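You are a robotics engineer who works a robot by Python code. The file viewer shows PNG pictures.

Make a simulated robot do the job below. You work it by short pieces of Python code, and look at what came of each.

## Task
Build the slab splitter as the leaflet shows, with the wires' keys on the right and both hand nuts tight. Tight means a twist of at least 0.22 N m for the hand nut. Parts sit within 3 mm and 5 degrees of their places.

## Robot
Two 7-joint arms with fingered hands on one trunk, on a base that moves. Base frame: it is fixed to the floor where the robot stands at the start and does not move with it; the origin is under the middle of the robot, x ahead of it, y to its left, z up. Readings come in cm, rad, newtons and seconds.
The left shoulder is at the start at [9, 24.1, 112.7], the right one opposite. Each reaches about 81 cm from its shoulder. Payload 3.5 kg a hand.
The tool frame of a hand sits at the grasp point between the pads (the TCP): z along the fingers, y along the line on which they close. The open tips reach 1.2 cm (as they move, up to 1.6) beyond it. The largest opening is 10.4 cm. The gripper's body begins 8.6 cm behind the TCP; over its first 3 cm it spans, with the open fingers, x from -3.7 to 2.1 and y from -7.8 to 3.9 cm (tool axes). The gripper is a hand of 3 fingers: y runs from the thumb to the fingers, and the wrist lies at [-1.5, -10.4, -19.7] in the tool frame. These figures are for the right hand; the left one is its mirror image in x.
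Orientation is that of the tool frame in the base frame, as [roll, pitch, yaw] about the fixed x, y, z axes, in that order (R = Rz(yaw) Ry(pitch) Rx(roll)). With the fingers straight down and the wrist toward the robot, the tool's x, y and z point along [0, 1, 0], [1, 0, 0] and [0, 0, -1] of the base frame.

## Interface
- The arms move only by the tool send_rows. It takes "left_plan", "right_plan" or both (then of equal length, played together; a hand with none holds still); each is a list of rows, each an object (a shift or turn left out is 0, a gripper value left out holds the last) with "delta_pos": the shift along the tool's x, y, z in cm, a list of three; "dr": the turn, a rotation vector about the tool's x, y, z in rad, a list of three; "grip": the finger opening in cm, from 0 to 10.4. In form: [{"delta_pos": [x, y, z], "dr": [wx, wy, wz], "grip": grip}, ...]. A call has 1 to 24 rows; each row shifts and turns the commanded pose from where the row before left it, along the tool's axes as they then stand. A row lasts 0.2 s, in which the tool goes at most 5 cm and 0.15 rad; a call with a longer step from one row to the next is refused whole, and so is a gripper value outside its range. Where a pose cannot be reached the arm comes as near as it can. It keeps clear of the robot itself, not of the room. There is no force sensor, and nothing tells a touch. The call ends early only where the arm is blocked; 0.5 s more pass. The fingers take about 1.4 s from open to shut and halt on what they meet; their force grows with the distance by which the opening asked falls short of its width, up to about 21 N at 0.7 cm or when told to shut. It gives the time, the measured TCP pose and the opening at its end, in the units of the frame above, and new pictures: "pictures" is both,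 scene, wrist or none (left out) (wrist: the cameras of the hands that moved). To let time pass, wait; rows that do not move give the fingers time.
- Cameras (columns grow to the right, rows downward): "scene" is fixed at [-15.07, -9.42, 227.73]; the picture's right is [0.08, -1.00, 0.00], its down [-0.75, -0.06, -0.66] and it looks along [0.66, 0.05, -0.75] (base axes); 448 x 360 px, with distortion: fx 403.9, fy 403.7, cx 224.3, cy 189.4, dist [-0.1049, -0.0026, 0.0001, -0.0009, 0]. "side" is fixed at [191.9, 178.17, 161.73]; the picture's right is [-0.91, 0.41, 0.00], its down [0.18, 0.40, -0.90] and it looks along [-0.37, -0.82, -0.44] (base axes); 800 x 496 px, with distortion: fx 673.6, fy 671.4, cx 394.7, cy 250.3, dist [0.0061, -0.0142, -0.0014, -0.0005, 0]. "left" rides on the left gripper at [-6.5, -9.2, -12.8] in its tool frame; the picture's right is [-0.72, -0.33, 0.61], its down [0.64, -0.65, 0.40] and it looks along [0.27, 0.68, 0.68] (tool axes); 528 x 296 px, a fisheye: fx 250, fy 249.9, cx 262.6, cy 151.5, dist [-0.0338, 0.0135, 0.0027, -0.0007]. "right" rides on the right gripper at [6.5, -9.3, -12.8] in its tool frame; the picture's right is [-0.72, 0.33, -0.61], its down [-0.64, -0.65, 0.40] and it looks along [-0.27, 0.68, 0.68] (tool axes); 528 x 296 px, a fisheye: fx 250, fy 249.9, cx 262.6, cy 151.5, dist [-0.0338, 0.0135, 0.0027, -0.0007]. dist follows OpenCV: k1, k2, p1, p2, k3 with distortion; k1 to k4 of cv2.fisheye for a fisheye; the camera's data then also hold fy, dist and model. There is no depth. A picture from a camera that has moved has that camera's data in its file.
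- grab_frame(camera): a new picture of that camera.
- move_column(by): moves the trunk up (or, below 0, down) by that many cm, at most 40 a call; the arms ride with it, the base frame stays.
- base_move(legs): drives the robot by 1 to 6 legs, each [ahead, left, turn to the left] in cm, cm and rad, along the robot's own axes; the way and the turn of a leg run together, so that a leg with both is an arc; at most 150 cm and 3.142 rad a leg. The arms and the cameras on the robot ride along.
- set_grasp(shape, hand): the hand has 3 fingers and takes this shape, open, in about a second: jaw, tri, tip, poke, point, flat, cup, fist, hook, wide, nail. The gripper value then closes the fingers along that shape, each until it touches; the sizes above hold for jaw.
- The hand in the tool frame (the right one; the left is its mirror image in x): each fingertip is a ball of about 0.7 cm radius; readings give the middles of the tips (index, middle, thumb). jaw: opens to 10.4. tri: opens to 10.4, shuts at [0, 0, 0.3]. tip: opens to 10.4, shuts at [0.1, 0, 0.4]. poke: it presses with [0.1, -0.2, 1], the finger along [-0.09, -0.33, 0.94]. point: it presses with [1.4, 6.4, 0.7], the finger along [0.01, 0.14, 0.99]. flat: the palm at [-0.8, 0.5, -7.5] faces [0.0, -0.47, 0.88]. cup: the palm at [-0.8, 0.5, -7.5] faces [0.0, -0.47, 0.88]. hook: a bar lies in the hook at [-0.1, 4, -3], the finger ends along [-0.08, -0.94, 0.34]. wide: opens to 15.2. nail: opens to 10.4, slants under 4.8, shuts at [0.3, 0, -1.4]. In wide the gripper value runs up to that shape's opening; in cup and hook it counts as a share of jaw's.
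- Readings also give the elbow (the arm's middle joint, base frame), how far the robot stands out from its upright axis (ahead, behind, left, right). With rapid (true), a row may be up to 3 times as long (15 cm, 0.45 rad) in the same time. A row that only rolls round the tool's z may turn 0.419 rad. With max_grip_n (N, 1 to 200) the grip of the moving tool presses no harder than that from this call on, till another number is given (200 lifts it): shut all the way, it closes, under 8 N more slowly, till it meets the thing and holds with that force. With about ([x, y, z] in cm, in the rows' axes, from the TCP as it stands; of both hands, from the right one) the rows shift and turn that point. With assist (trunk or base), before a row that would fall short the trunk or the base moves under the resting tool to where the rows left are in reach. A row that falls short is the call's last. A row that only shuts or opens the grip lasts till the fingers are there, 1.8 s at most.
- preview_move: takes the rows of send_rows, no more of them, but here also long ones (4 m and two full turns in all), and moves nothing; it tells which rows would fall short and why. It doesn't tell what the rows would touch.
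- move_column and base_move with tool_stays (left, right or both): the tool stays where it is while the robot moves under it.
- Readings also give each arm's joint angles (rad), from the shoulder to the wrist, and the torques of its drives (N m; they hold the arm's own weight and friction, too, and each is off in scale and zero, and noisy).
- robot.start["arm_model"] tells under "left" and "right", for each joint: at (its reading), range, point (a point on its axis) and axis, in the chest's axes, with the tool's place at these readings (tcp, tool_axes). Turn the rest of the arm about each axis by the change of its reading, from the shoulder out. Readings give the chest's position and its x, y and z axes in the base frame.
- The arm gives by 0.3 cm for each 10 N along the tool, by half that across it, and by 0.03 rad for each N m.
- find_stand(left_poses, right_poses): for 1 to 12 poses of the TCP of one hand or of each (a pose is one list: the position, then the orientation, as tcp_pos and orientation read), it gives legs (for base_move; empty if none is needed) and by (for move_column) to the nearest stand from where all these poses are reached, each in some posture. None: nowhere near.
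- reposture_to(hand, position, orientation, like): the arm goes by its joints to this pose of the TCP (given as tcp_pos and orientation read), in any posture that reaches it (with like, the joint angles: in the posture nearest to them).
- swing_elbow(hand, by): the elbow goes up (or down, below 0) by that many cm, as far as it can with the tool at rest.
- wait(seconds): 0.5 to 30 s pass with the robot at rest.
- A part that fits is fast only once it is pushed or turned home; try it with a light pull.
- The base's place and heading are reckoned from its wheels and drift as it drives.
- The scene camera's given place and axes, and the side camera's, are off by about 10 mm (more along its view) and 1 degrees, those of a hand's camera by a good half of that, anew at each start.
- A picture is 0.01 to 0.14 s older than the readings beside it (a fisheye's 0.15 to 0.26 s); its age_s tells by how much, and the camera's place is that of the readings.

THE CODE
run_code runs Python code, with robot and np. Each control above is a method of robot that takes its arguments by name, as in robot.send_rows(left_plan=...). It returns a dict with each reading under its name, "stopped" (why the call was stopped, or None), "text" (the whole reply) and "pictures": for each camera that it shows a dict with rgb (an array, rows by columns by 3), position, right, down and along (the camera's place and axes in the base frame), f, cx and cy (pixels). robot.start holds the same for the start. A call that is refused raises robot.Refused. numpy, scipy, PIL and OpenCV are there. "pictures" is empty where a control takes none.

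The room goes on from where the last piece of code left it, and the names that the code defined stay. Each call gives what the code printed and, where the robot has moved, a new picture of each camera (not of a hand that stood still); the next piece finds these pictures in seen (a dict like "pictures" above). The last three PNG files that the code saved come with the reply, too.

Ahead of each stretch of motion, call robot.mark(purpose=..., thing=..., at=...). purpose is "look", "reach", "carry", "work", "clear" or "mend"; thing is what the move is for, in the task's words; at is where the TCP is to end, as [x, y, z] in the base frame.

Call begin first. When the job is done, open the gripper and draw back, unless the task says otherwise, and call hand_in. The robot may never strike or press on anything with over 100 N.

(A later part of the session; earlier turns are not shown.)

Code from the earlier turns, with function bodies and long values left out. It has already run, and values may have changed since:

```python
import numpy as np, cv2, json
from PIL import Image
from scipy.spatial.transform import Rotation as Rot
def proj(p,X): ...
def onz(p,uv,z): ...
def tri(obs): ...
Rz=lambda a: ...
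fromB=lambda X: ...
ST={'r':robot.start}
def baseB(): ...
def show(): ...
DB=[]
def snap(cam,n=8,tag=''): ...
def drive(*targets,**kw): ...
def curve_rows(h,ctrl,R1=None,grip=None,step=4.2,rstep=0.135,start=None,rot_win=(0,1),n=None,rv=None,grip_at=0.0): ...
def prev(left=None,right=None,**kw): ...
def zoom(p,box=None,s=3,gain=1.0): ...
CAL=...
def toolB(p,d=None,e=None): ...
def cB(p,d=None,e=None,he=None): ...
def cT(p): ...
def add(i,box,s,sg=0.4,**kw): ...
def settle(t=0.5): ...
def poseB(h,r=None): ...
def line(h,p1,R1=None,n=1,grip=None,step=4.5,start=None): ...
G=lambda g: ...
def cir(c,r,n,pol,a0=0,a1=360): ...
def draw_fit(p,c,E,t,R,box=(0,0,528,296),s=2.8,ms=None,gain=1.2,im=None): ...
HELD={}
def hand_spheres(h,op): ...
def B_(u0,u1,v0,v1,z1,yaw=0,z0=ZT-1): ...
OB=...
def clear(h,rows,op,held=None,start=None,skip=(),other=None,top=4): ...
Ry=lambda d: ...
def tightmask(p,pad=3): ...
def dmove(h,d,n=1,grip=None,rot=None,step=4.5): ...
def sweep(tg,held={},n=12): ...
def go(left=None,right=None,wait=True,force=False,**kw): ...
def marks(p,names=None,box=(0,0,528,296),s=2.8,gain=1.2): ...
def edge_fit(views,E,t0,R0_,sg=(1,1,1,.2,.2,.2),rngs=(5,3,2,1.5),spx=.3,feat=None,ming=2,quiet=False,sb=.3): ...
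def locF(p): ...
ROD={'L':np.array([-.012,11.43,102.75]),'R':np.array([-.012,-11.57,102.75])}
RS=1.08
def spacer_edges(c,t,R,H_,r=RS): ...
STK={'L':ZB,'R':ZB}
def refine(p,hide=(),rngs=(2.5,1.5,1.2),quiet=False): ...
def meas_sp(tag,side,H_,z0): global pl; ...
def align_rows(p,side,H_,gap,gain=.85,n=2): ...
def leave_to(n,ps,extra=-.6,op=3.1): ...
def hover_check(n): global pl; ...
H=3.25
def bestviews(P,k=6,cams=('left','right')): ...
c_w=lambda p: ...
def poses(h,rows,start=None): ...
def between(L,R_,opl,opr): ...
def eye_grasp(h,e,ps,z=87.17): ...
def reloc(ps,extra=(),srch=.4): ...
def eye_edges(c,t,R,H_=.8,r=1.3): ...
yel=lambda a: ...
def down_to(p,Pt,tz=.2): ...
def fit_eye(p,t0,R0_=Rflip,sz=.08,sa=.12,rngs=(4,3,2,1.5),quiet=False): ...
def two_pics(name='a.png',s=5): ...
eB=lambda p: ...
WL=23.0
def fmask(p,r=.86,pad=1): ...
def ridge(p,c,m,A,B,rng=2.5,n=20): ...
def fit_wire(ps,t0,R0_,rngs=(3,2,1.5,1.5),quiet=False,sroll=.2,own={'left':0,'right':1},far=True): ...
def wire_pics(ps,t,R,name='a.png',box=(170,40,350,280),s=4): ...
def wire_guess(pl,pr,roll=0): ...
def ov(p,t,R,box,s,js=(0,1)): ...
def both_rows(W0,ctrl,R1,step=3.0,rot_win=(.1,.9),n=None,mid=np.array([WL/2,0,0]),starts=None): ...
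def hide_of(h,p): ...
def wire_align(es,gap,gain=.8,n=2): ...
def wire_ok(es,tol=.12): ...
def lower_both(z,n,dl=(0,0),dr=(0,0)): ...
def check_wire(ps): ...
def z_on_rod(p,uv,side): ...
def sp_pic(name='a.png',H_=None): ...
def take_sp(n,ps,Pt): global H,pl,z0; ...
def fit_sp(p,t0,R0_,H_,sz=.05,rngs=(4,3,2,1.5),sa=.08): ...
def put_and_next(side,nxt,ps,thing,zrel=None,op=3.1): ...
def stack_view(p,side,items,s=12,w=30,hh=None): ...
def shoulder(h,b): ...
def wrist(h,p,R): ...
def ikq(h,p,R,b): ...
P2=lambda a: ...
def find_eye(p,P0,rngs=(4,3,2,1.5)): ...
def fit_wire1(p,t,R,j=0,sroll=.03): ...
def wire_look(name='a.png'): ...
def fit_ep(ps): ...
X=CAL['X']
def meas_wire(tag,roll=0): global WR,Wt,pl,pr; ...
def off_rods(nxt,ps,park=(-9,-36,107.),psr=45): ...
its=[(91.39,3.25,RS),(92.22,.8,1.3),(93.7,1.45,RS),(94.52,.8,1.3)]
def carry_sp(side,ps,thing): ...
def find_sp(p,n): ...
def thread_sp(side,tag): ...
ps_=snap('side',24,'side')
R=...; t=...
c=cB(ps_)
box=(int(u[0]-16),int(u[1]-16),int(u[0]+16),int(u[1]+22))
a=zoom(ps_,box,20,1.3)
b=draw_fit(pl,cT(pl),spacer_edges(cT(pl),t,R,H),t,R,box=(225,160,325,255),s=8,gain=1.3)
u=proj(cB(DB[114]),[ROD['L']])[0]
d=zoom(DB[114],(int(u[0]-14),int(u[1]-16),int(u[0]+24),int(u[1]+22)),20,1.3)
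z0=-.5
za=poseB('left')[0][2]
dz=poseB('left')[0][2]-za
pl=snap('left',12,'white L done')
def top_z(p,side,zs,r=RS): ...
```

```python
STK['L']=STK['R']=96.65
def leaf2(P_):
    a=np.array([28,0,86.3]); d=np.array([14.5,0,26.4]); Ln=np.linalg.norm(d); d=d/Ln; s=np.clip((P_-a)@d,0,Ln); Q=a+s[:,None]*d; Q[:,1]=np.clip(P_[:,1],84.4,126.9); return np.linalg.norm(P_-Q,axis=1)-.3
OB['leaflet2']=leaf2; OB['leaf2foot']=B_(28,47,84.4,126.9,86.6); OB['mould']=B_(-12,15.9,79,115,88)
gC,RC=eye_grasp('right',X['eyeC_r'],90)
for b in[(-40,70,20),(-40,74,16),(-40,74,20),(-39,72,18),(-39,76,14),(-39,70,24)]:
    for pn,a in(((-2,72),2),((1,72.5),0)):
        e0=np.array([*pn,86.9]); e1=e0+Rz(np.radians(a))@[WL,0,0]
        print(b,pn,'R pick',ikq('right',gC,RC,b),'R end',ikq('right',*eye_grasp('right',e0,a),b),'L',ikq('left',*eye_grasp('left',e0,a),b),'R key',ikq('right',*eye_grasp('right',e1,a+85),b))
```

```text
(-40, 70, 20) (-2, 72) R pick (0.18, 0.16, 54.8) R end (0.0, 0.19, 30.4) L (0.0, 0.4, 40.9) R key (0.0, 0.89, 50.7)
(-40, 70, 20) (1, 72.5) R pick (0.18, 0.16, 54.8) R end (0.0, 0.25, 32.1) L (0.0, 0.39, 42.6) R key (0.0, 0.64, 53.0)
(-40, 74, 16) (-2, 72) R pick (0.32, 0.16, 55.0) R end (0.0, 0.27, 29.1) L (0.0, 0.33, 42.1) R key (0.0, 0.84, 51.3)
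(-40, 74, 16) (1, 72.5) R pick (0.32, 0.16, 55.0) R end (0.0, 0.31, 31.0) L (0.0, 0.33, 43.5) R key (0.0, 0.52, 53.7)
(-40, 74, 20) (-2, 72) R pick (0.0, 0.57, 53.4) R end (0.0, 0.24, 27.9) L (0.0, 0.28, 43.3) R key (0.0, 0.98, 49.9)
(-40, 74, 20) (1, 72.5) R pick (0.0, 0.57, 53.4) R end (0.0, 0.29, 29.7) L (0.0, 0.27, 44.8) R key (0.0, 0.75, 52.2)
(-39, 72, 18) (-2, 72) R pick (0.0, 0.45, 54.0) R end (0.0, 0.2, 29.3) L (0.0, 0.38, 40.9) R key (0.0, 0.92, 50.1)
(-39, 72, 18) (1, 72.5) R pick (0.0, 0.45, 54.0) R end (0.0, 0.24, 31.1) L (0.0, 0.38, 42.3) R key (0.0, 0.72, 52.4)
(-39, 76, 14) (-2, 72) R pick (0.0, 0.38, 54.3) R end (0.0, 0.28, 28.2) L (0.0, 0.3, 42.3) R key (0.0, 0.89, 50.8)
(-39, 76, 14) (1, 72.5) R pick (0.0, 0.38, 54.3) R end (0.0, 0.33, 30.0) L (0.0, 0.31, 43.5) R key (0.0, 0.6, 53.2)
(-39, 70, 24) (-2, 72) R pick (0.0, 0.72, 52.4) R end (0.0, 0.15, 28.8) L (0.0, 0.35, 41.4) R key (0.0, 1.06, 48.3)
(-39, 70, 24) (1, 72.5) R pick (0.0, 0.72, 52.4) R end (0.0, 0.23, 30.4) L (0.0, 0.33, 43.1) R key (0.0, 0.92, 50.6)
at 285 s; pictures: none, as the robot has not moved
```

```python
sweep((-43.5,40,8)); sweep((-39.5,73,21))
robot.mark(purpose='reach',thing='wire',at=list(fromB(gC)))
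r=drive((-43.5,42,9),(-39.5,73,21)); print(r.get('stopped')); settle()
pl=snap('left',12,'ep8'); pr=snap('right',12,'ep8')
nm=['eyeC_r','eyeC_l','green1','green2','mould_a','mould_b','tray_c','tray_d','blue1','blue2']
Image.fromarray(marks(pl,nm)).save('a.png'); Image.fromarray(marks(pr,nm)).save('b.png'); show()
```

```text
left ends [ -1.7  63.  104.7] [ 2.  0. -0.] [('rodL', (1.52, 0, 0)), ('fenceF', (10.29, 0, 0)), ('fenceN', (10.59, 0, 2))]
right ends [ -4.9  14.9 107.2] [52.  0. -0.] [('rodL', (3.85, 10, 1)), ('rodR', (4.6, 5, 1)), ('leaflet', (11.63, 0, 18))]
left ends [ -4.  104.8 104.7] [15.  0. -0.] [('rodL', (2.14, 0, 0)), ('mrod3', (9.59, 9, 2)), ('mrod4', (9.89, 11, 2))]
right ends [  3.8  57.3 107.2] [65.  0. -0.] [('rodR', (3.27, 2, 1)), ('rodL', (3.33, 6, 2)), ('soap', (10.38, 8, 1))]
None
t 290.7 base [-40.197  73.204  20.65 ] chest [110.89, 96.44, 127.3] pitch 4.6
left [ -4.461 105.405 104.769] [14.629  0.222 -0.156] open 2.85 jaw elbow [-33.008 125.231 119.02 ] q [1.22, 0.876, -1.185, 2.274, 0.787, -1.529, 1.168]
right [  3.055  57.706 107.287] [64.529  0.093 -0.065] open 3.34 jaw elbow [-15.953  24.566 128.36 ] q [1.189, 1.674, -1.141, 2.365, 1.632, -0.871, -0.084]
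at 291 s; pictures: scene, right, left, side, a.png, b.png
```

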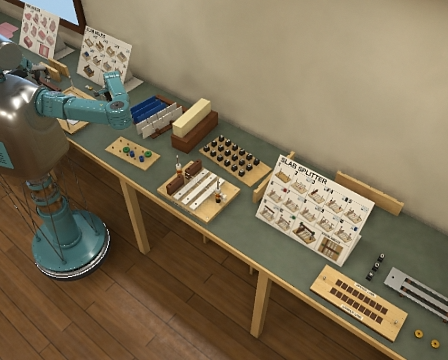

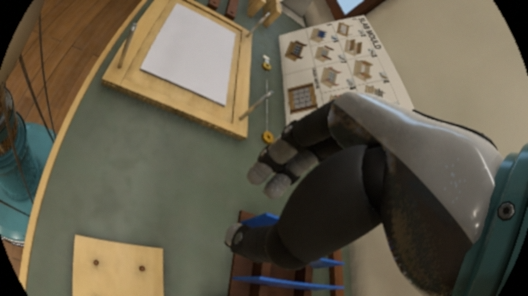

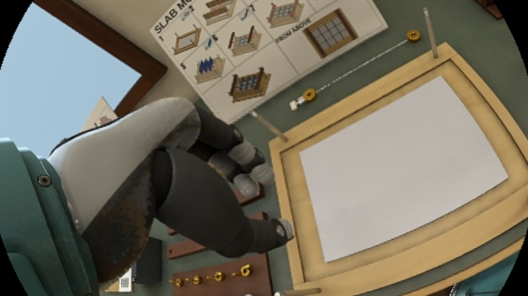

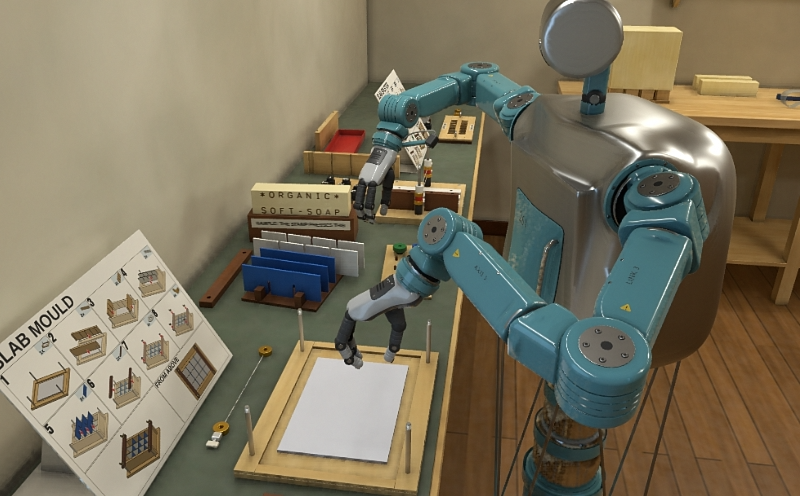

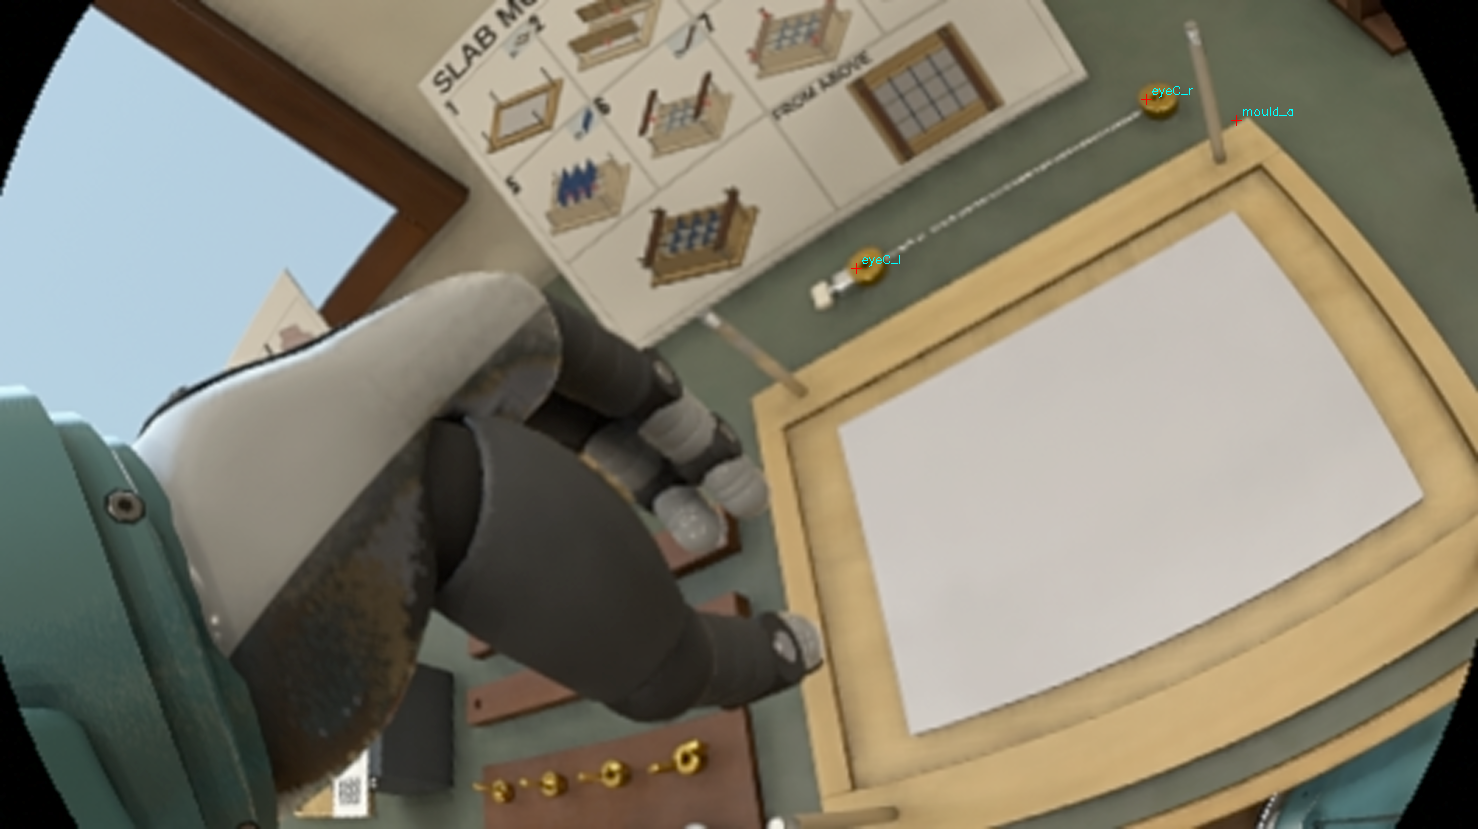

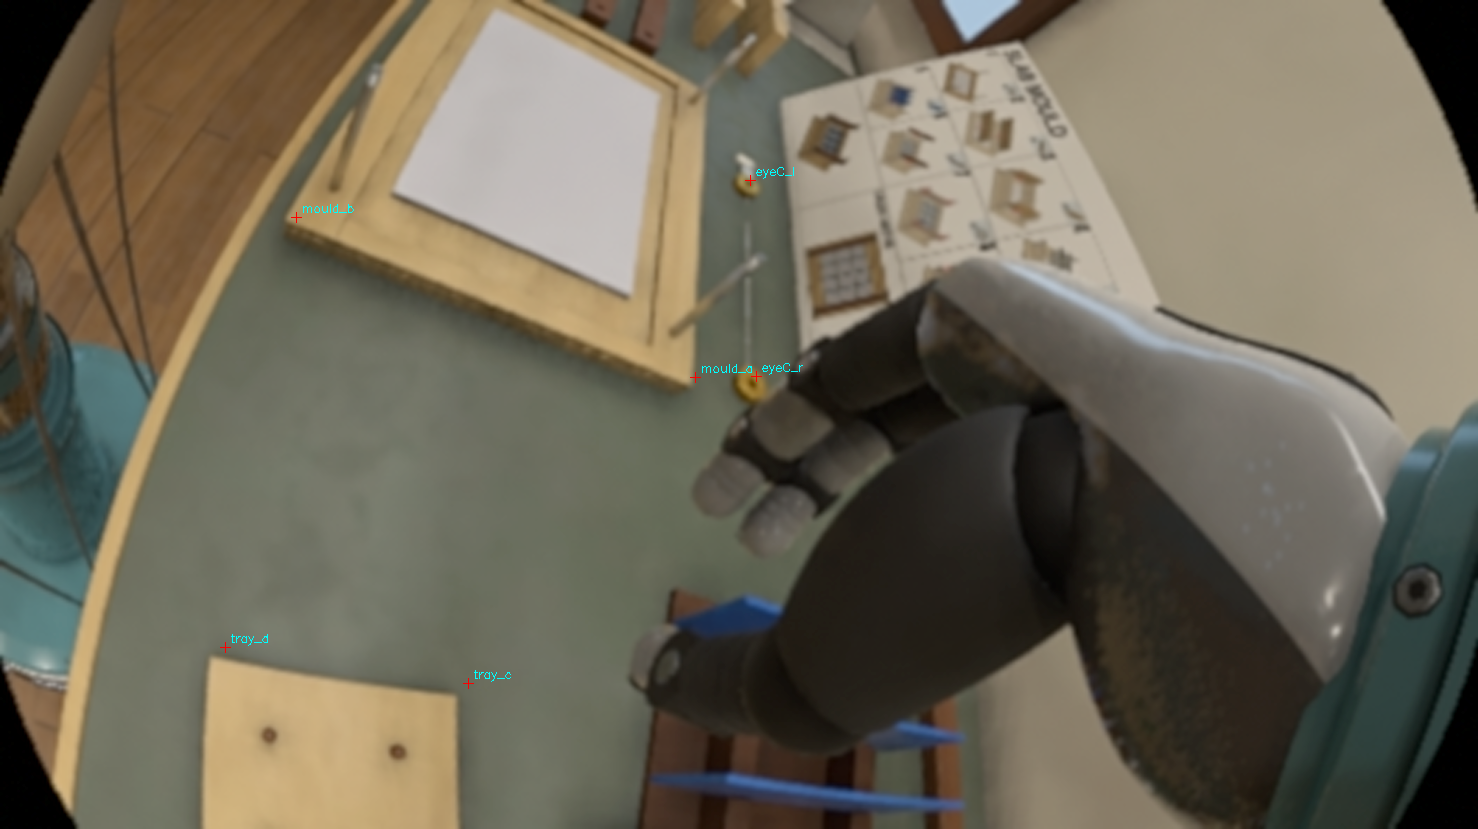

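```python
add(pl['id'],(0,0),2.8,.6,eyeC_r=(1158,98),eyeC_l=(867,263),mould_a=(1247,117))
add(pr['id'],(0,0),2.8,.5,eyeC_r=(751,383),eyeC_l=(747,183),tray_c=(456,695),tray_d=(210,657),mould_a=(692,385),mould_b=(285,221))
fit_ep([pl,pr]); X=CAL['X']; show(); cl,cr=cB(pl),cB(pr)
print('mrod1',tri([(cl,P2((1190,23))),(cr,P2((763,257)))]),'mrod2',tri([(cl,P2((703,314))),(cr,P2((753,36)))]),'rack',onz(cr,P2((672,590)),86.7))
dC=X['eyeC_l']-X['eyeC_r']; aC=np.degrees(np.arctan2(dC[1],dC[0])); gC,RC=eye_grasp('right',X['eyeC_r'],aC)
q,_=poseB('right'); R_=curve_rows('right',[q+[14,12,0],gC+[0,-3,18],gC+[0,0,8],gC+[0,0,2.6]],RC,grip=3.5)
print(aC,len(R_),clear('right',R_,3.5)); print(prev(None,R_+line('right',gC,start=(gC+[0,0,2.6],RC)))[:200])
from scipy.interpolate import CubicSpline
def drag_rows(h,keys,start,held_t,n=20,z=None):
    K=np.array(keys,float); s=np.r_[0,np.cumsum(np.hypot(np.linalg.norm(np.diff(K[:,:2],axis=0),axis=1),np.diff(K[:,2])*.25))]; cs=CubicSpline(s,K,bc_type='natural'); p,R=start; R0_=R; rows=[]; path=[]
    for k in cs(np.linspace(0,s[-1],n+1))[1:]:
        Rn=Rz(np.radians(k[2]-K[0,2]))@R0_; pn=np.r_[k[:2],0]-Rn@held_t; pn[2]=z
        rows.append({'delta_pos':[float(a) for a in R.T@(pn-p)],'dr':[float(a) for a in Rot.from_matrix(R.T@Rn).as_rotvec()]}); p,R=pn,Rn; path.append(k)
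    return rows,np.array(path)
keys=[(21.87,82.08,aC),(20.3,75,84),(15,70,68),(8,67,50),(2.5,67.5,30),(-.5,70,13),(-1,72,2)]
tR=np.array([-.3,-.1,.27]); rows,path=drag_rows('right',keys,(gC,RC),tR,n=22,z=87.7)
Hc=(tR,RC.T@Rz(np.radians(aC))); wp2=np.array([[0,0,-.4,1.3],[WL,0,-.4,1.3],[WL+2,0,-.4,.7],[WL+3.7,0,-.4,1.0]]+[[x,0,-.4,.1] for x in np.arange(1.5,WL-1,.7)])
print(clear('right',rows,1.6,held=(wp2,Hc),start=(gC,RC),skip=('table',),top=6)); print(path.round(1).tolist())
print([(k[:2]+WL*np.array([np.cos(np.radians(k[2])),np.sin(np.radians(k[2]))])).round(1).tolist() for k in path])
```

```text
('ep', 8) [102.3577, 13.1596, -0.5577] sd [0.119, 0.0967, 0.0019]
pic 164 left ep8 3 med 0.44 [-0.012 -0.003 -0.004  0.     0.    -0.   ] []
pic 165 right ep8 6 med 0.30 [ 0.012  0.003 -0.006 -0.    -0.    -0.   ] []
t 290.7 base [-39.731  73.618  21.011] chest [110.89, 96.44, 127.3] pitch 4.6
left [ -4.2   106.044 104.769] [14.99   0.222 -0.156] open 2.85 jaw elbow [-32.871 125.69  119.02 ] q [1.22, 0.876, -1.185, 2.274, 0.787, -1.529, 1.168]
right [  3.618  58.394 107.287] [64.89   0.093 -0.065] open 3.34 jaw elbow [-15.181  25.135 128.36 ] q [1.189, 1.674, -1.141, 2.365, 1.632, -0.871, -0.084]
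mrod1 (array([14.311, 82.57 , 97.224]), [array([-0.3, -0.3]), array([-0.3,  0.1])]) mrod2 (array([ 14.227, 111.409,  97.214]), [array([-0.4, -0.5]), array([-0.3,  0.1])]) rack [[15.804 65.174 86.7  ]]
89.86485800571265 10 [('table', (2.52, 9, 0)), ('mould', (4.53, 9, 0)), ('leaflet2', (5.07, 9, 1)), ('mrod1', (5.07, 9, 9))]
every row is in reach
right fingertips at the last pose, as now bent (base frame): [[164.9, 73.7, 86.7], [166.3, 72.8, 86.8], [162.9, 69.4, 86.8]]
[('leaflet2', (1.36, 14, 25)), ('mould', (1.5, 12, 43)), ('leaf2foot', (1.6, 14, 25)), ('divid2', (2.29, 8, 14)), ('rack', (2.35, 7, 11)), ('mrod3', (3.12, 21, 20))]
[[21.6, 80.1, 88.9], [21.3, 78.3, 87.7], [20.9, 76.5, 86.1], [20.3, 74.9, 83.9], [19.4, 73.5, 80.9], [18.2, 72.3, 77.3], [17.0, 71.3, 73.5], [15.6, 70.3, 69.5], [14.1, 69.5, 65.7], [12.6, 68.7, 62.0], [11.1, 68.0, 58.4], [9.6, 67.4, 54.6], [8.2, 67.0, 50.5], [6.7, 66.8, 45.9], [5.3, 66.8, 41.0], [3.9, 67.0, 35.8], [2.6, 67.5, 30.5], [1.4, 68.1, 25.1], [0.4, 68.9, 19.6], [-0.4, 69.8, 14.0], [-0.8, 70.9, 8.1], [-1.0, 72.0, 2.0]]
[[22.1, 103.1], [22.3, 101.3], [22.5, 99.5], [22.7, 97.8], [23.0, 96.3], [23.3, 94.8], [23.5, 93.3], [23.6, 91.9], [23.6, 90.4], [23.4, 89.0], [23.2, 87.6], [23.0, 86.2], [22.8, 84.8], [22.7, 83.4], [22.6, 81.9], [22.6, 80.5], [22.4, 79.1], [22.2, 77.8], [22.0, 76.6], [21.9, 75.4], [22.0, 74.1], [22.0, 72.8]]
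at 291 s; pictures: scene, side
```

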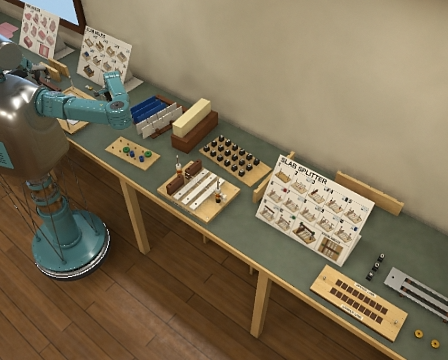

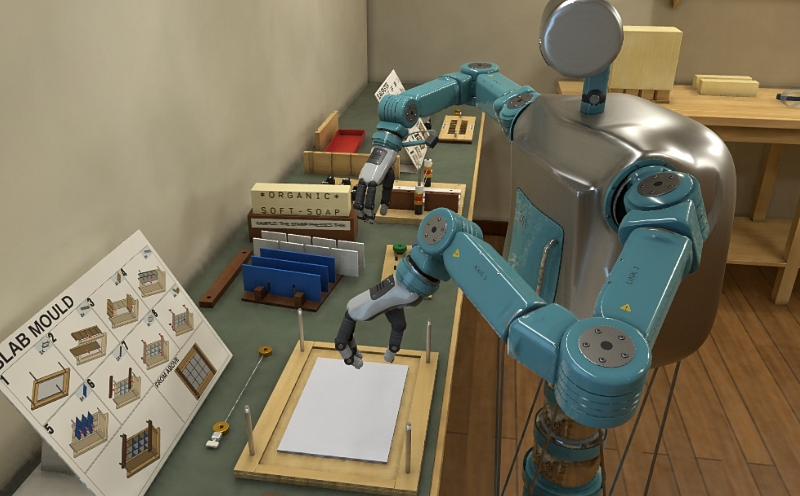

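```python
from scipy.optimize import minimize
obs_=['leaflet2','leaf2foot','mould','divid','divid2','rack','mrod1','mrod3','tray']
Sx=np.vstack([hand_spheres('right',1.6),np.c_[Hc[0]+wp2[:,:3]@Hc[1].T,wp2[:,3]]])
def mk(x): return [keys[0]]+[(x[2*i],x[2*i+1],a) for i,a in enumerate((84,68,50,30,13))]+[(-1,72,2)]
def cost(x):
    rows,path=drag_rows('right',mk(x),(gC,RC),tR,n=30,z=87.7); Ps=poses('right',rows,(gC,RC)); Pw=np.vstack([p+Sx[:,:3]@R.T for p,R in Ps]); rr=np.tile(Sx[:,3],len(Ps))
    d=np.min([OB[n](Pw)-rr for n in obs_],0); return np.log(np.exp(-3*d).sum())/3+.012*np.linalg.norm(np.diff(path[:,:2],axis=0),axis=1).sum()+.3*(np.diff(path[:,:2],2,axis=0)**2).sum()
o=minimize(cost,np.array([k[:2] for k in keys[1:-1]]).ravel(),method='L-BFGS-B',options=dict(maxiter=40,eps=1e-2)); keys2=mk(o.x); print(np.round(keys2,1).tolist())
rows,path=drag_rows('right',keys2,(gC,RC),tR,n=22,z=87.7); print(clear('right',rows,1.6,held=(wp2,Hc),start=(gC,RC),skip=('table',),top=6)); b=baseB(); print([ikq('right',p,R,b) for p,R in poses('right',rows,(gC,RC))[::3]])
go(None,R_)
pr=snap('right',12,'C hover'); eN=find_eye(pr,X['eyeC_r'])
Image.fromarray(ov(pr,eN,Rz(np.radians(aC)),(0,0,528,296),2.6)).save('a.png')
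```

```text
[[21.9, 82.1, 89.9], [19.7, 75.4, 84.0], [14.7, 69.7, 68.0], [7.4, 64.4, 50.0], [2.6, 65.8, 30.0], [0.3, 69.0, 13.0], [-1.0, 72.0, 2.0]]
[('divid2', (1.9, 8, 14)), ('leaflet2', (1.98, 8, 25)), ('mould', (2.12, 10, 42)), ('leaf2foot', (2.23, 8, 25)), ('rack', (2.28, 7, 11)), ('divid', (2.47, 11, 14))]
[(0.0, 0.65, 52.9), (0.0, 0.98, 49.0), (0.0, 1.08, 44.0), (0.0, 0.77, 38.5), (0.0, 0.53, 33.3), (0.0, 0.31, 28.5), (0.0, 0.2, 25.9), (0.0, 0.23, 26.8)]
right [21.556 82.104 89.651] [90.09 -0.09 -0.08] open 3.55 elb [  1.  55. 115.] t 293.7
fit n [48] med px 0.21 bias 0.00 sd [0.013 0.021 0.035] [0.11 0.11 0.06]
 eyelet [21.959 81.984 86.948] off [ 0.087 -0.094  0.05 ] in tool [-0.359 -0.087  2.685]
at 294 s; pictures: scene, right, side, a.png
```

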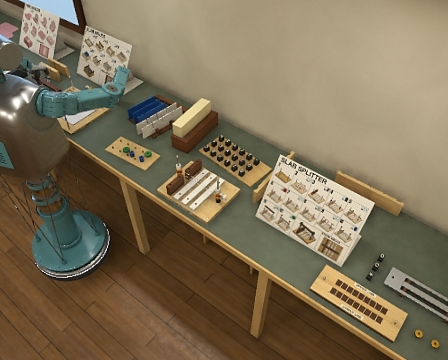

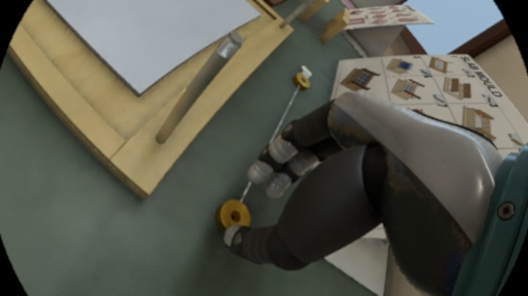

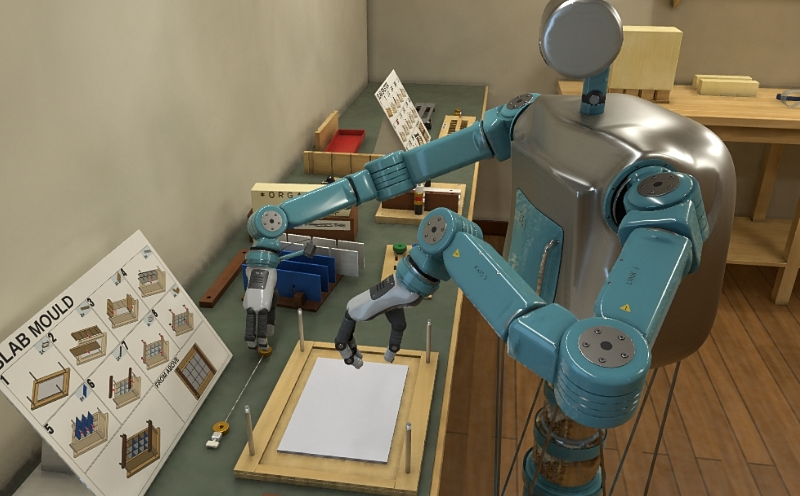

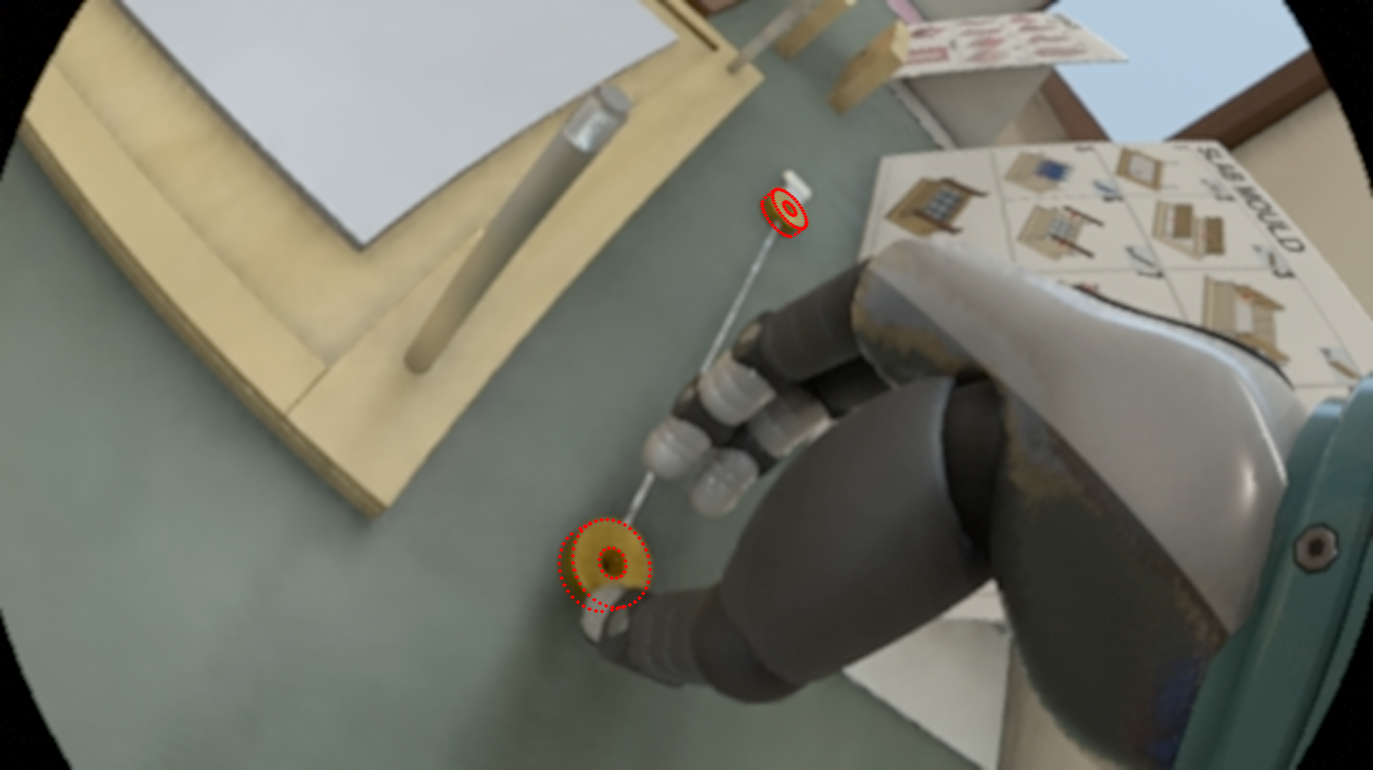

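```python
go(None,down_to(pr,eN,tz=.14)+G(0),max_grip_n=15)
pr=snap('right',12,'C grip'); Wt,WR=fit_wire([pr,pr],eN,Rz(np.radians(aC)),own={'right':0},sroll=.03,zp={'right':.26})
a0=np.degrees(np.arctan2(WR[1,0],WR[0,0])); p,R=poseB('right'); tR=HELD['right'][0]; assert abs(tR[0]+.3)<.3 and abs(a0-aC)<3 and 1.2<ST['r']['right_opening']<2.1
k2=[(Wt[0],Wt[1],a0)]+keys2[1:]; p1=p+[0,-.3,.55]
rows,path=drag_rows('right',k2,(p1,R),tR,n=22,z=p[2]+.55); rows=line('right',p1)+rows
c_=clear('right',rows,1.6,held=(wp2,HELD['right']),skip=('table',),top=3); print(c_); t=prev(None,rows); assert 'every row' in t and c_[0][1][0]>1.5,t
robot.mark(purpose='carry',thing='wire',at=list(fromB(poses('right',rows)[-1][0])))
go(None,rows[:8])
pr=snap('right',12,'C drag1'); P_,R_=toolB(pr); Wt,WR=fit_wire([pr,pr],P_+R_@HELD['right'][0],Rz(np.radians(path[6][2]))@Ry(1),own={'right':0},sroll=.03,zp={'right':.26},rngs=(5,4,3,2,1.5)); print('planned',path[6])
Image.fromarray(ov(pr,Wt,WR,(0,0,528,296),2.6)).save('a.png')
```

```text
right [21.816 81.954 87.304] [90.04 -0.07  0.01] open 2.03 elb [  1.  56. 114.] t 295.8
wire n [58, 58] [11, 11] med 0.18 sd [0.012 0.024 0.028] 0.5 off [-0. -0.  0.] 
 plain [21.956 81.907 86.956] keyed [ 21.926 104.907  86.923] roll,pitch,yaw [-1.32  0.08 90.07] 
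 in hands {'right': array([-0.205, -0.08 ,  0.264])}
[('divid2', (1.87, 9, 14)), ('leaflet2', (2.01, 9, 25)), ('mould', (2.13, 11, 42))]
right [15.792 71.281 87.897] [72.04  0.1   0.28] open 1.78 elb [ -3.  39. 115.] t 298.7
wire n [39, 39] [0, 0] med 0.26 sd [0.018 0.018 0.027] 0.6 off [ 0.  0. -0.] 
 plain [16.097 71.202 87.624] keyed [23.536 92.956 86.997] roll,pitch,yaw [ 0.26  1.56 71.12] 
 in hands {'right': array([-0.372,  0.018,  0.252])}
planned [16.078 70.947 71.924]
at 299 s; pictures: scene, right, side, a.png
```

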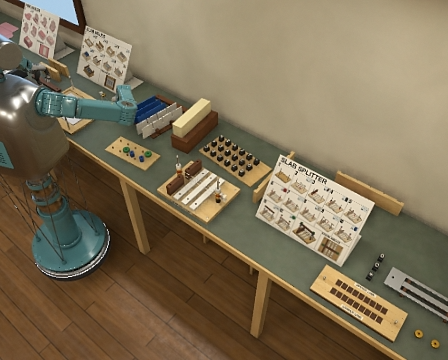

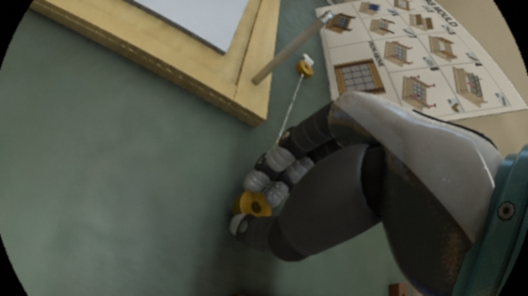

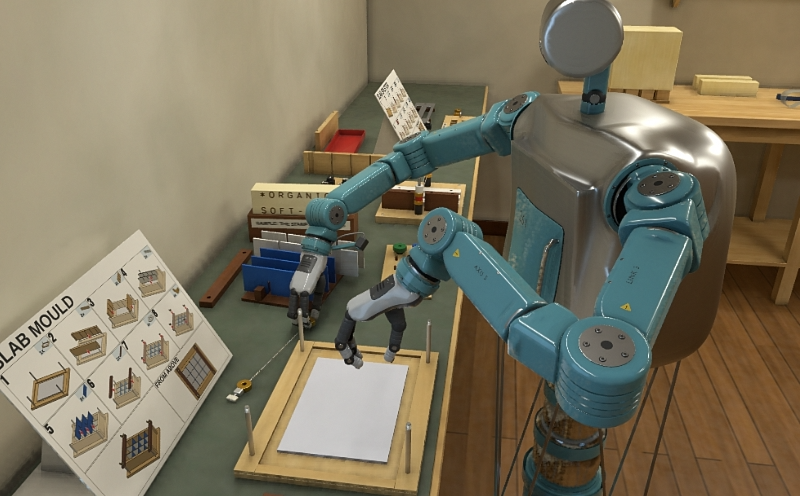

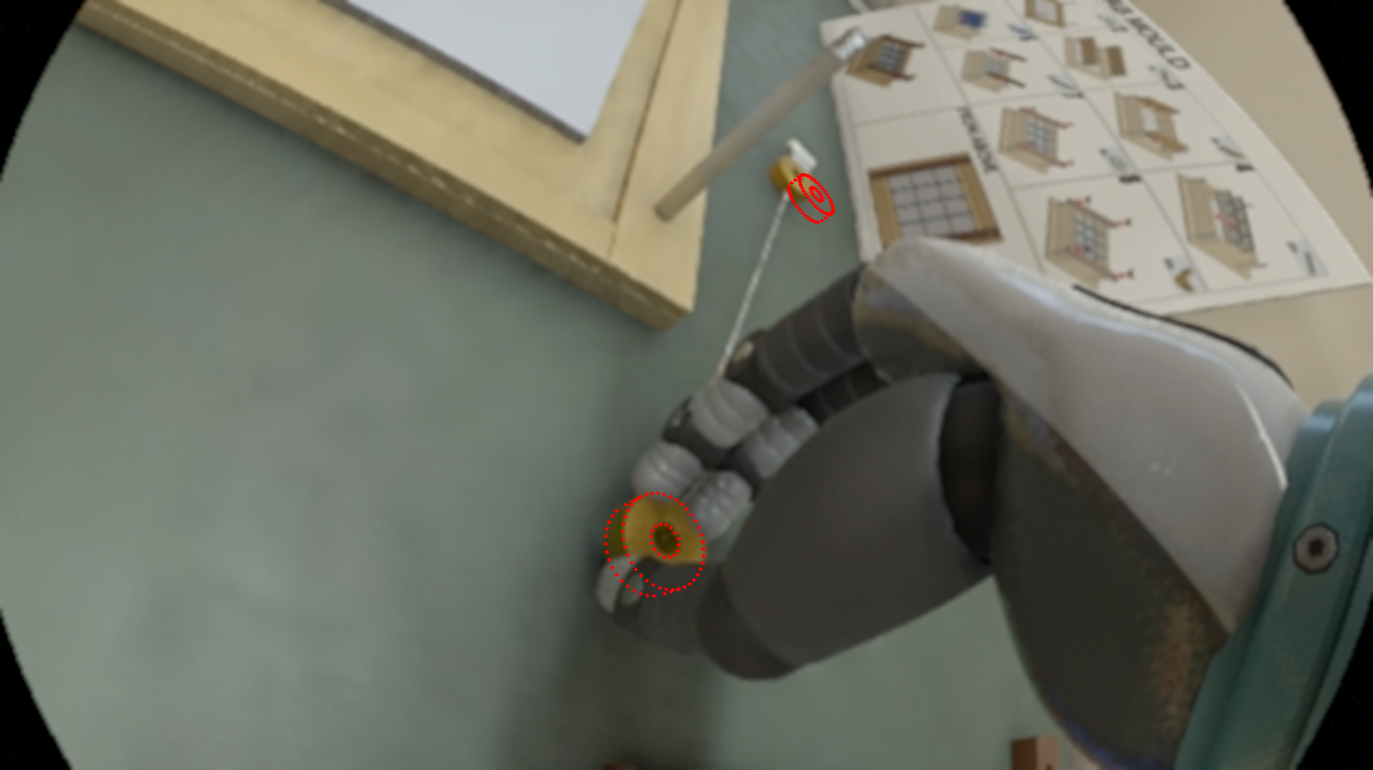

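```python
def far_eye(p,near,guess_uv=None,guess=None):
    c=cB(p); g=onz(c,np.array(guess_uv),86.9)[0] if guess_uv is not None else guess
    d=(g-near)/np.linalg.norm(g-near); y=np.cross([0,0,1],d); y/=np.linalg.norm(y); return near,np.c_[d,y,np.cross(d,y)]
def yellow_uv(p,box):
    a=p['rgb'][box[1]:box[3],box[0]:box[2]].astype(float); m=(a[...,0]-a[...,2]>70)&(a[...,2]<75); Y,Xg=np.nonzero(m); return np.array([Xg.mean()+box[0],Y.mean()+box[1]])
uv=yellow_uv(pr,(290,50,330,90)); print(uv,onz(cB(pr),uv,86.6))
near=P_+R_@np.array([-.3,-.05,.26]); g=onz(cB(pr),uv,86.6)[0]+[0,0,.3]
Wt,WR=fit_wire([pr,pr],*far_eye(pr,near,guess=g),own={'right':0},sroll=.03,zp={'right':.26})
ps_=snap('side',12,'side'); u=proj(cB(ps_),[Wt+WR@[WL,0,0]])[0]; print('side px',u,onz(cB(ps_),np.array([244.5,383.5]),86.9))
Image.fromarray(ov(pr,Wt,WR,(180,30,380,250),4)).save('a.png')
```

```text
[304.375  67.986] [[22.159 93.497 86.6  ]]
wire n [62, 62] [12, 12] med 0.19 sd [0.018 0.018 0.027] 0.5 off [-0. -0.  0.] 
 plain [16.103 71.209 87.615] keyed [22.168 93.385 86.933] roll,pitch,yaw [-0.11  1.7  74.7 ] 
 in hands {'right': array([-0.376,  0.027,  0.26 ])}
side px [243.562 383.863] [[22.055 93.215 86.9  ]]
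at 299 s; pictures: a.png
```

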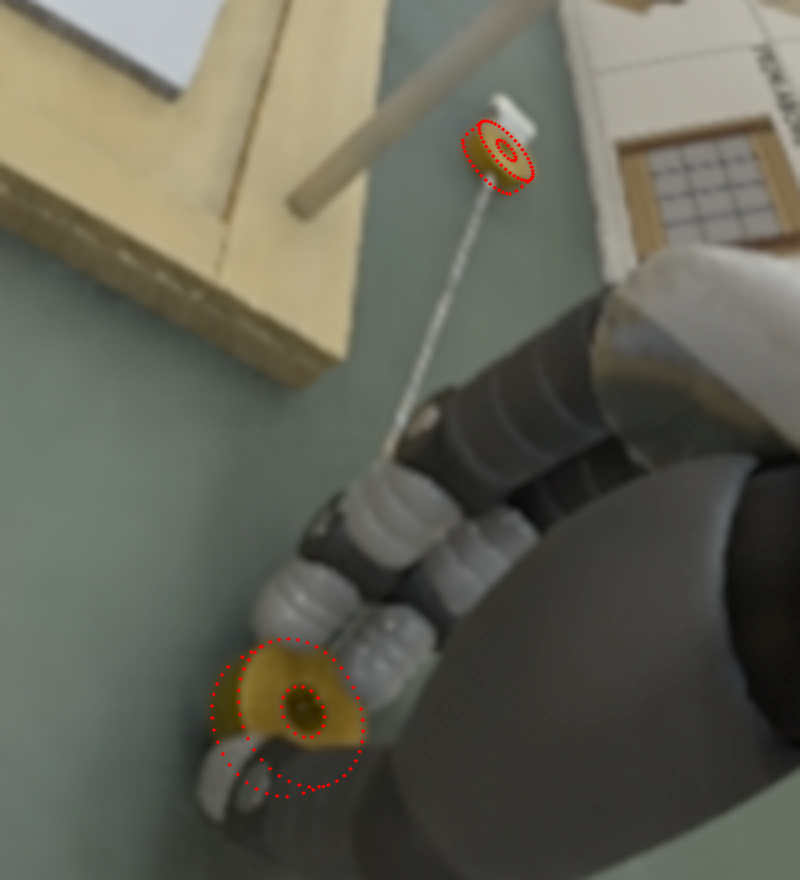

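```python
Ps=poses('right',rows,(p,R))
def rest_rows(i0,i1,lead,lead0=None,ztail=None):
    q,Q=poseB('right'); out=[]
    for k,(pn,Rn) in enumerate(Ps[i0+1:i1+1]):
        ld=lead if lead0 is None else lead0+(lead-lead0)*min(1,(k+1)/2); e=pn+Rn@tR; Rn=Rz(np.radians(-ld))@Rn; pn=e-Rn@tR; pn[2]=q[2] if not out else zq; zq=pn[2]
        out.append({'delta_pos':[float(a) for a in Q.T@(pn-q)],'dr':[float(a) for a in Rot.from_matrix(Q.T@Rn).as_rotvec()]}); q,Q=pn,Rn
    return out
r2=rest_rows(8,14,3,0); print(clear('right',r2,1.6,held=(wp2,HELD['right']),skip=('table',),top=3))
go(None,r2)
def meas_drag(tag):
    global pr,Wt,WR
    pr=snap('right',12,tag); P_,R_=toolB(pr); near=P_+R_@HELD['right'][0]; g=onz(cB(pr),yellow_uv(pr,(285,45,335,95)),86.6)[0]+[0,0,.3]
    Wt,WR=fit_wire([pr,pr],*far_eye(pr,near,guess=g),own={'right':0},sroll=.03,zp={'right':.26}); Image.fromarray(ov(pr,Wt,WR,(0,0,528,296),2.6)).save('a.png')
    Pw=Wt+wp2[:,:3]@WR.T; print({n:round(float((OB[n](Pw)-wp2[:,3]).min()),1) for n in('mould','leaflet2','rack')})
meas_drag('C drag2'); print('planned',path[12])
```

```text
[('leaflet2', (1.57, 1, 25)), ('leaf2foot', (1.87, 1, 25)), ('divid2', (2.0, 1, 14))]
right [ 7.634 64.68  87.664] [47.81 -0.16 -0.57] open 1.76 elb [ -9.  31. 116.] t 300.9
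wire n [59, 59] [13, 13] med 0.18 sd [0.023 0.011 0.027] 0.5 off [ 0.  0. -0.] 
 plain [ 7.863 64.475 87.381] keyed [22.221 82.437 86.916] roll,pitch,yaw [-0.27  1.16 51.36] 
 in hands {'right': array([-0.381,  0.013,  0.261])}
{'mould': 2.7, 'leaflet2': 2.2, 'rack': 5.5}
planned [ 7.706 64.508 50.916]
at 301 s; pictures: scene, right, side, a.png
```

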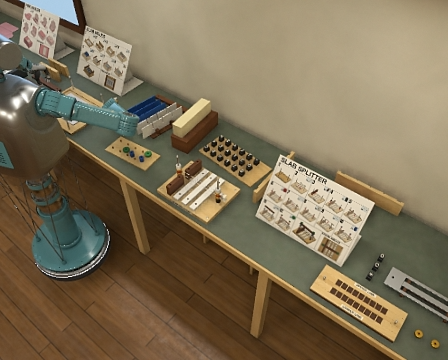

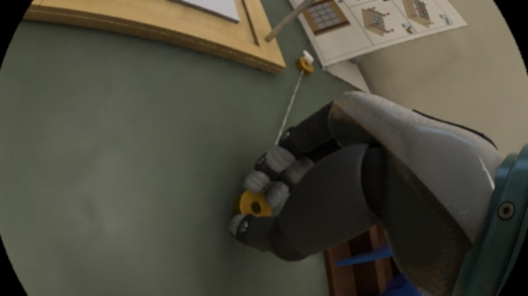

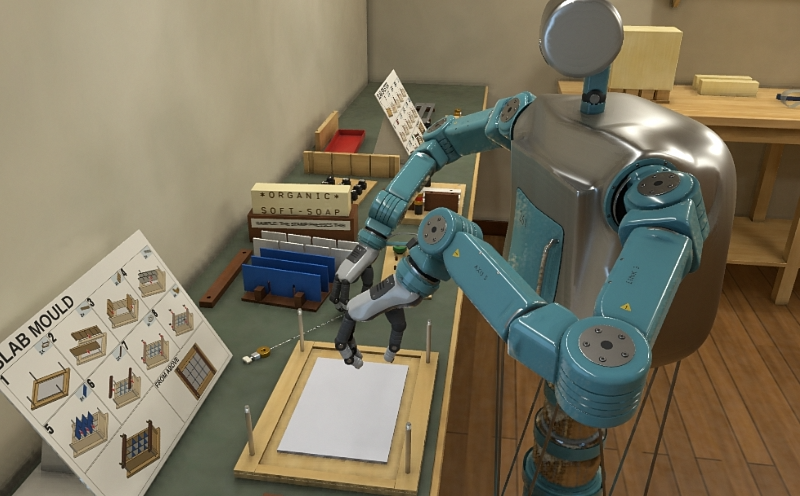

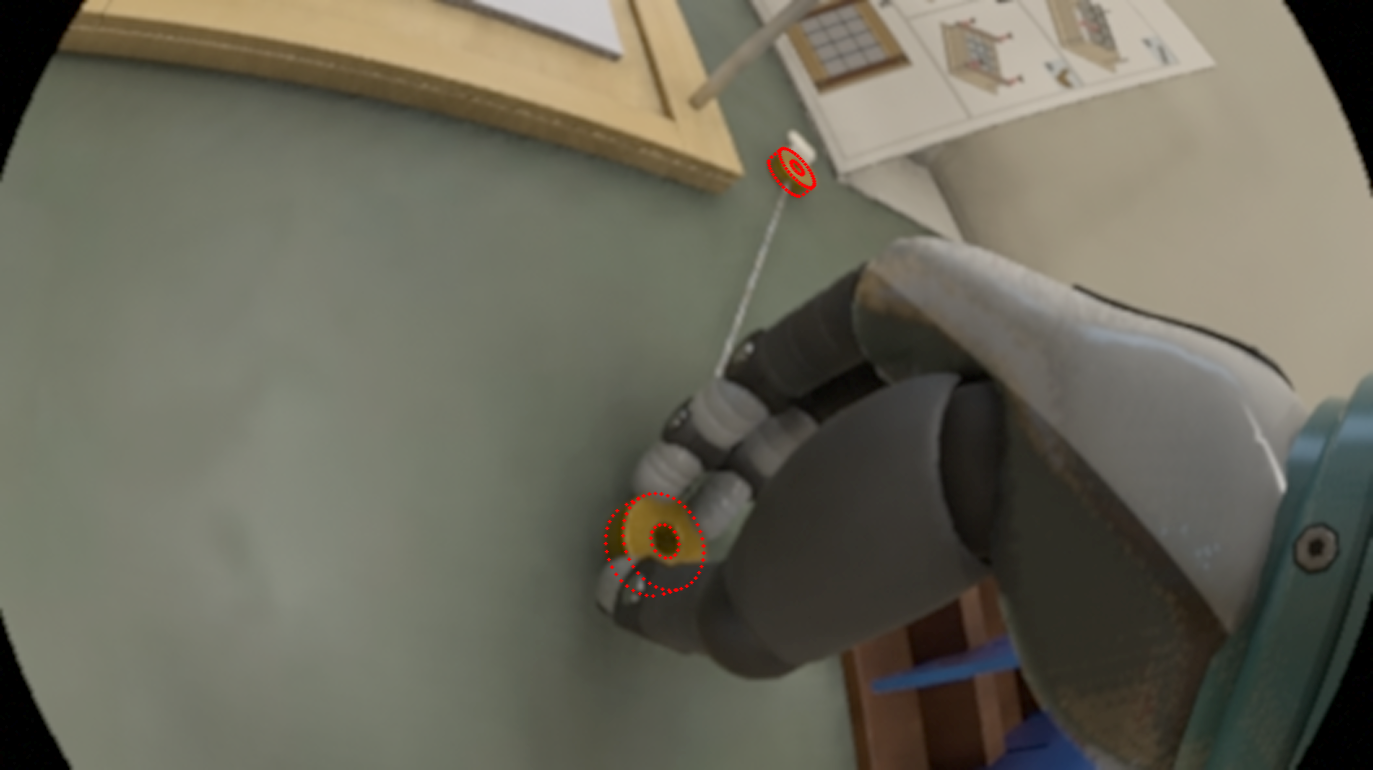

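```python
r3=rest_rows(14,23,4.5,3); print(clear('right',r3,1.6,held=(wp2,HELD['right']),skip=('table',),top=3))
pe,Re=poses('right',r3)[-1]
go(None,r3+line('right',np.r_[pe[:2],87.3],start=(pe,Re)))
meas_drag('C drag3')
```

```text
[('leaflet2', (1.83, 0, 25)), ('leaf2foot', (2.12, 0, 25)), ('mrod3', (2.65, 8, 20))]
right [-0.797 72.155 87.431] [-2.78 -0.15  0.45] open 1.76 elb [-11.  43. 103.] t 303.7
wire n [66, 66] [13, 13] med 0.21 sd [0.02  0.013 0.027] 0.5 off [-0.  0.  0.] 
 plain [-0.829 71.819 87.137] keyed [22.122 73.324 87.004] roll,pitch,yaw [0.2  0.33 3.75] 
 in hands {'right': array([-0.376,  0.003,  0.26 ])}
{'mould': 5.9, 'leaflet2': 9.8, 'rack': 6.5}
at 304 s; pictures: scene, right, side, a.png
```

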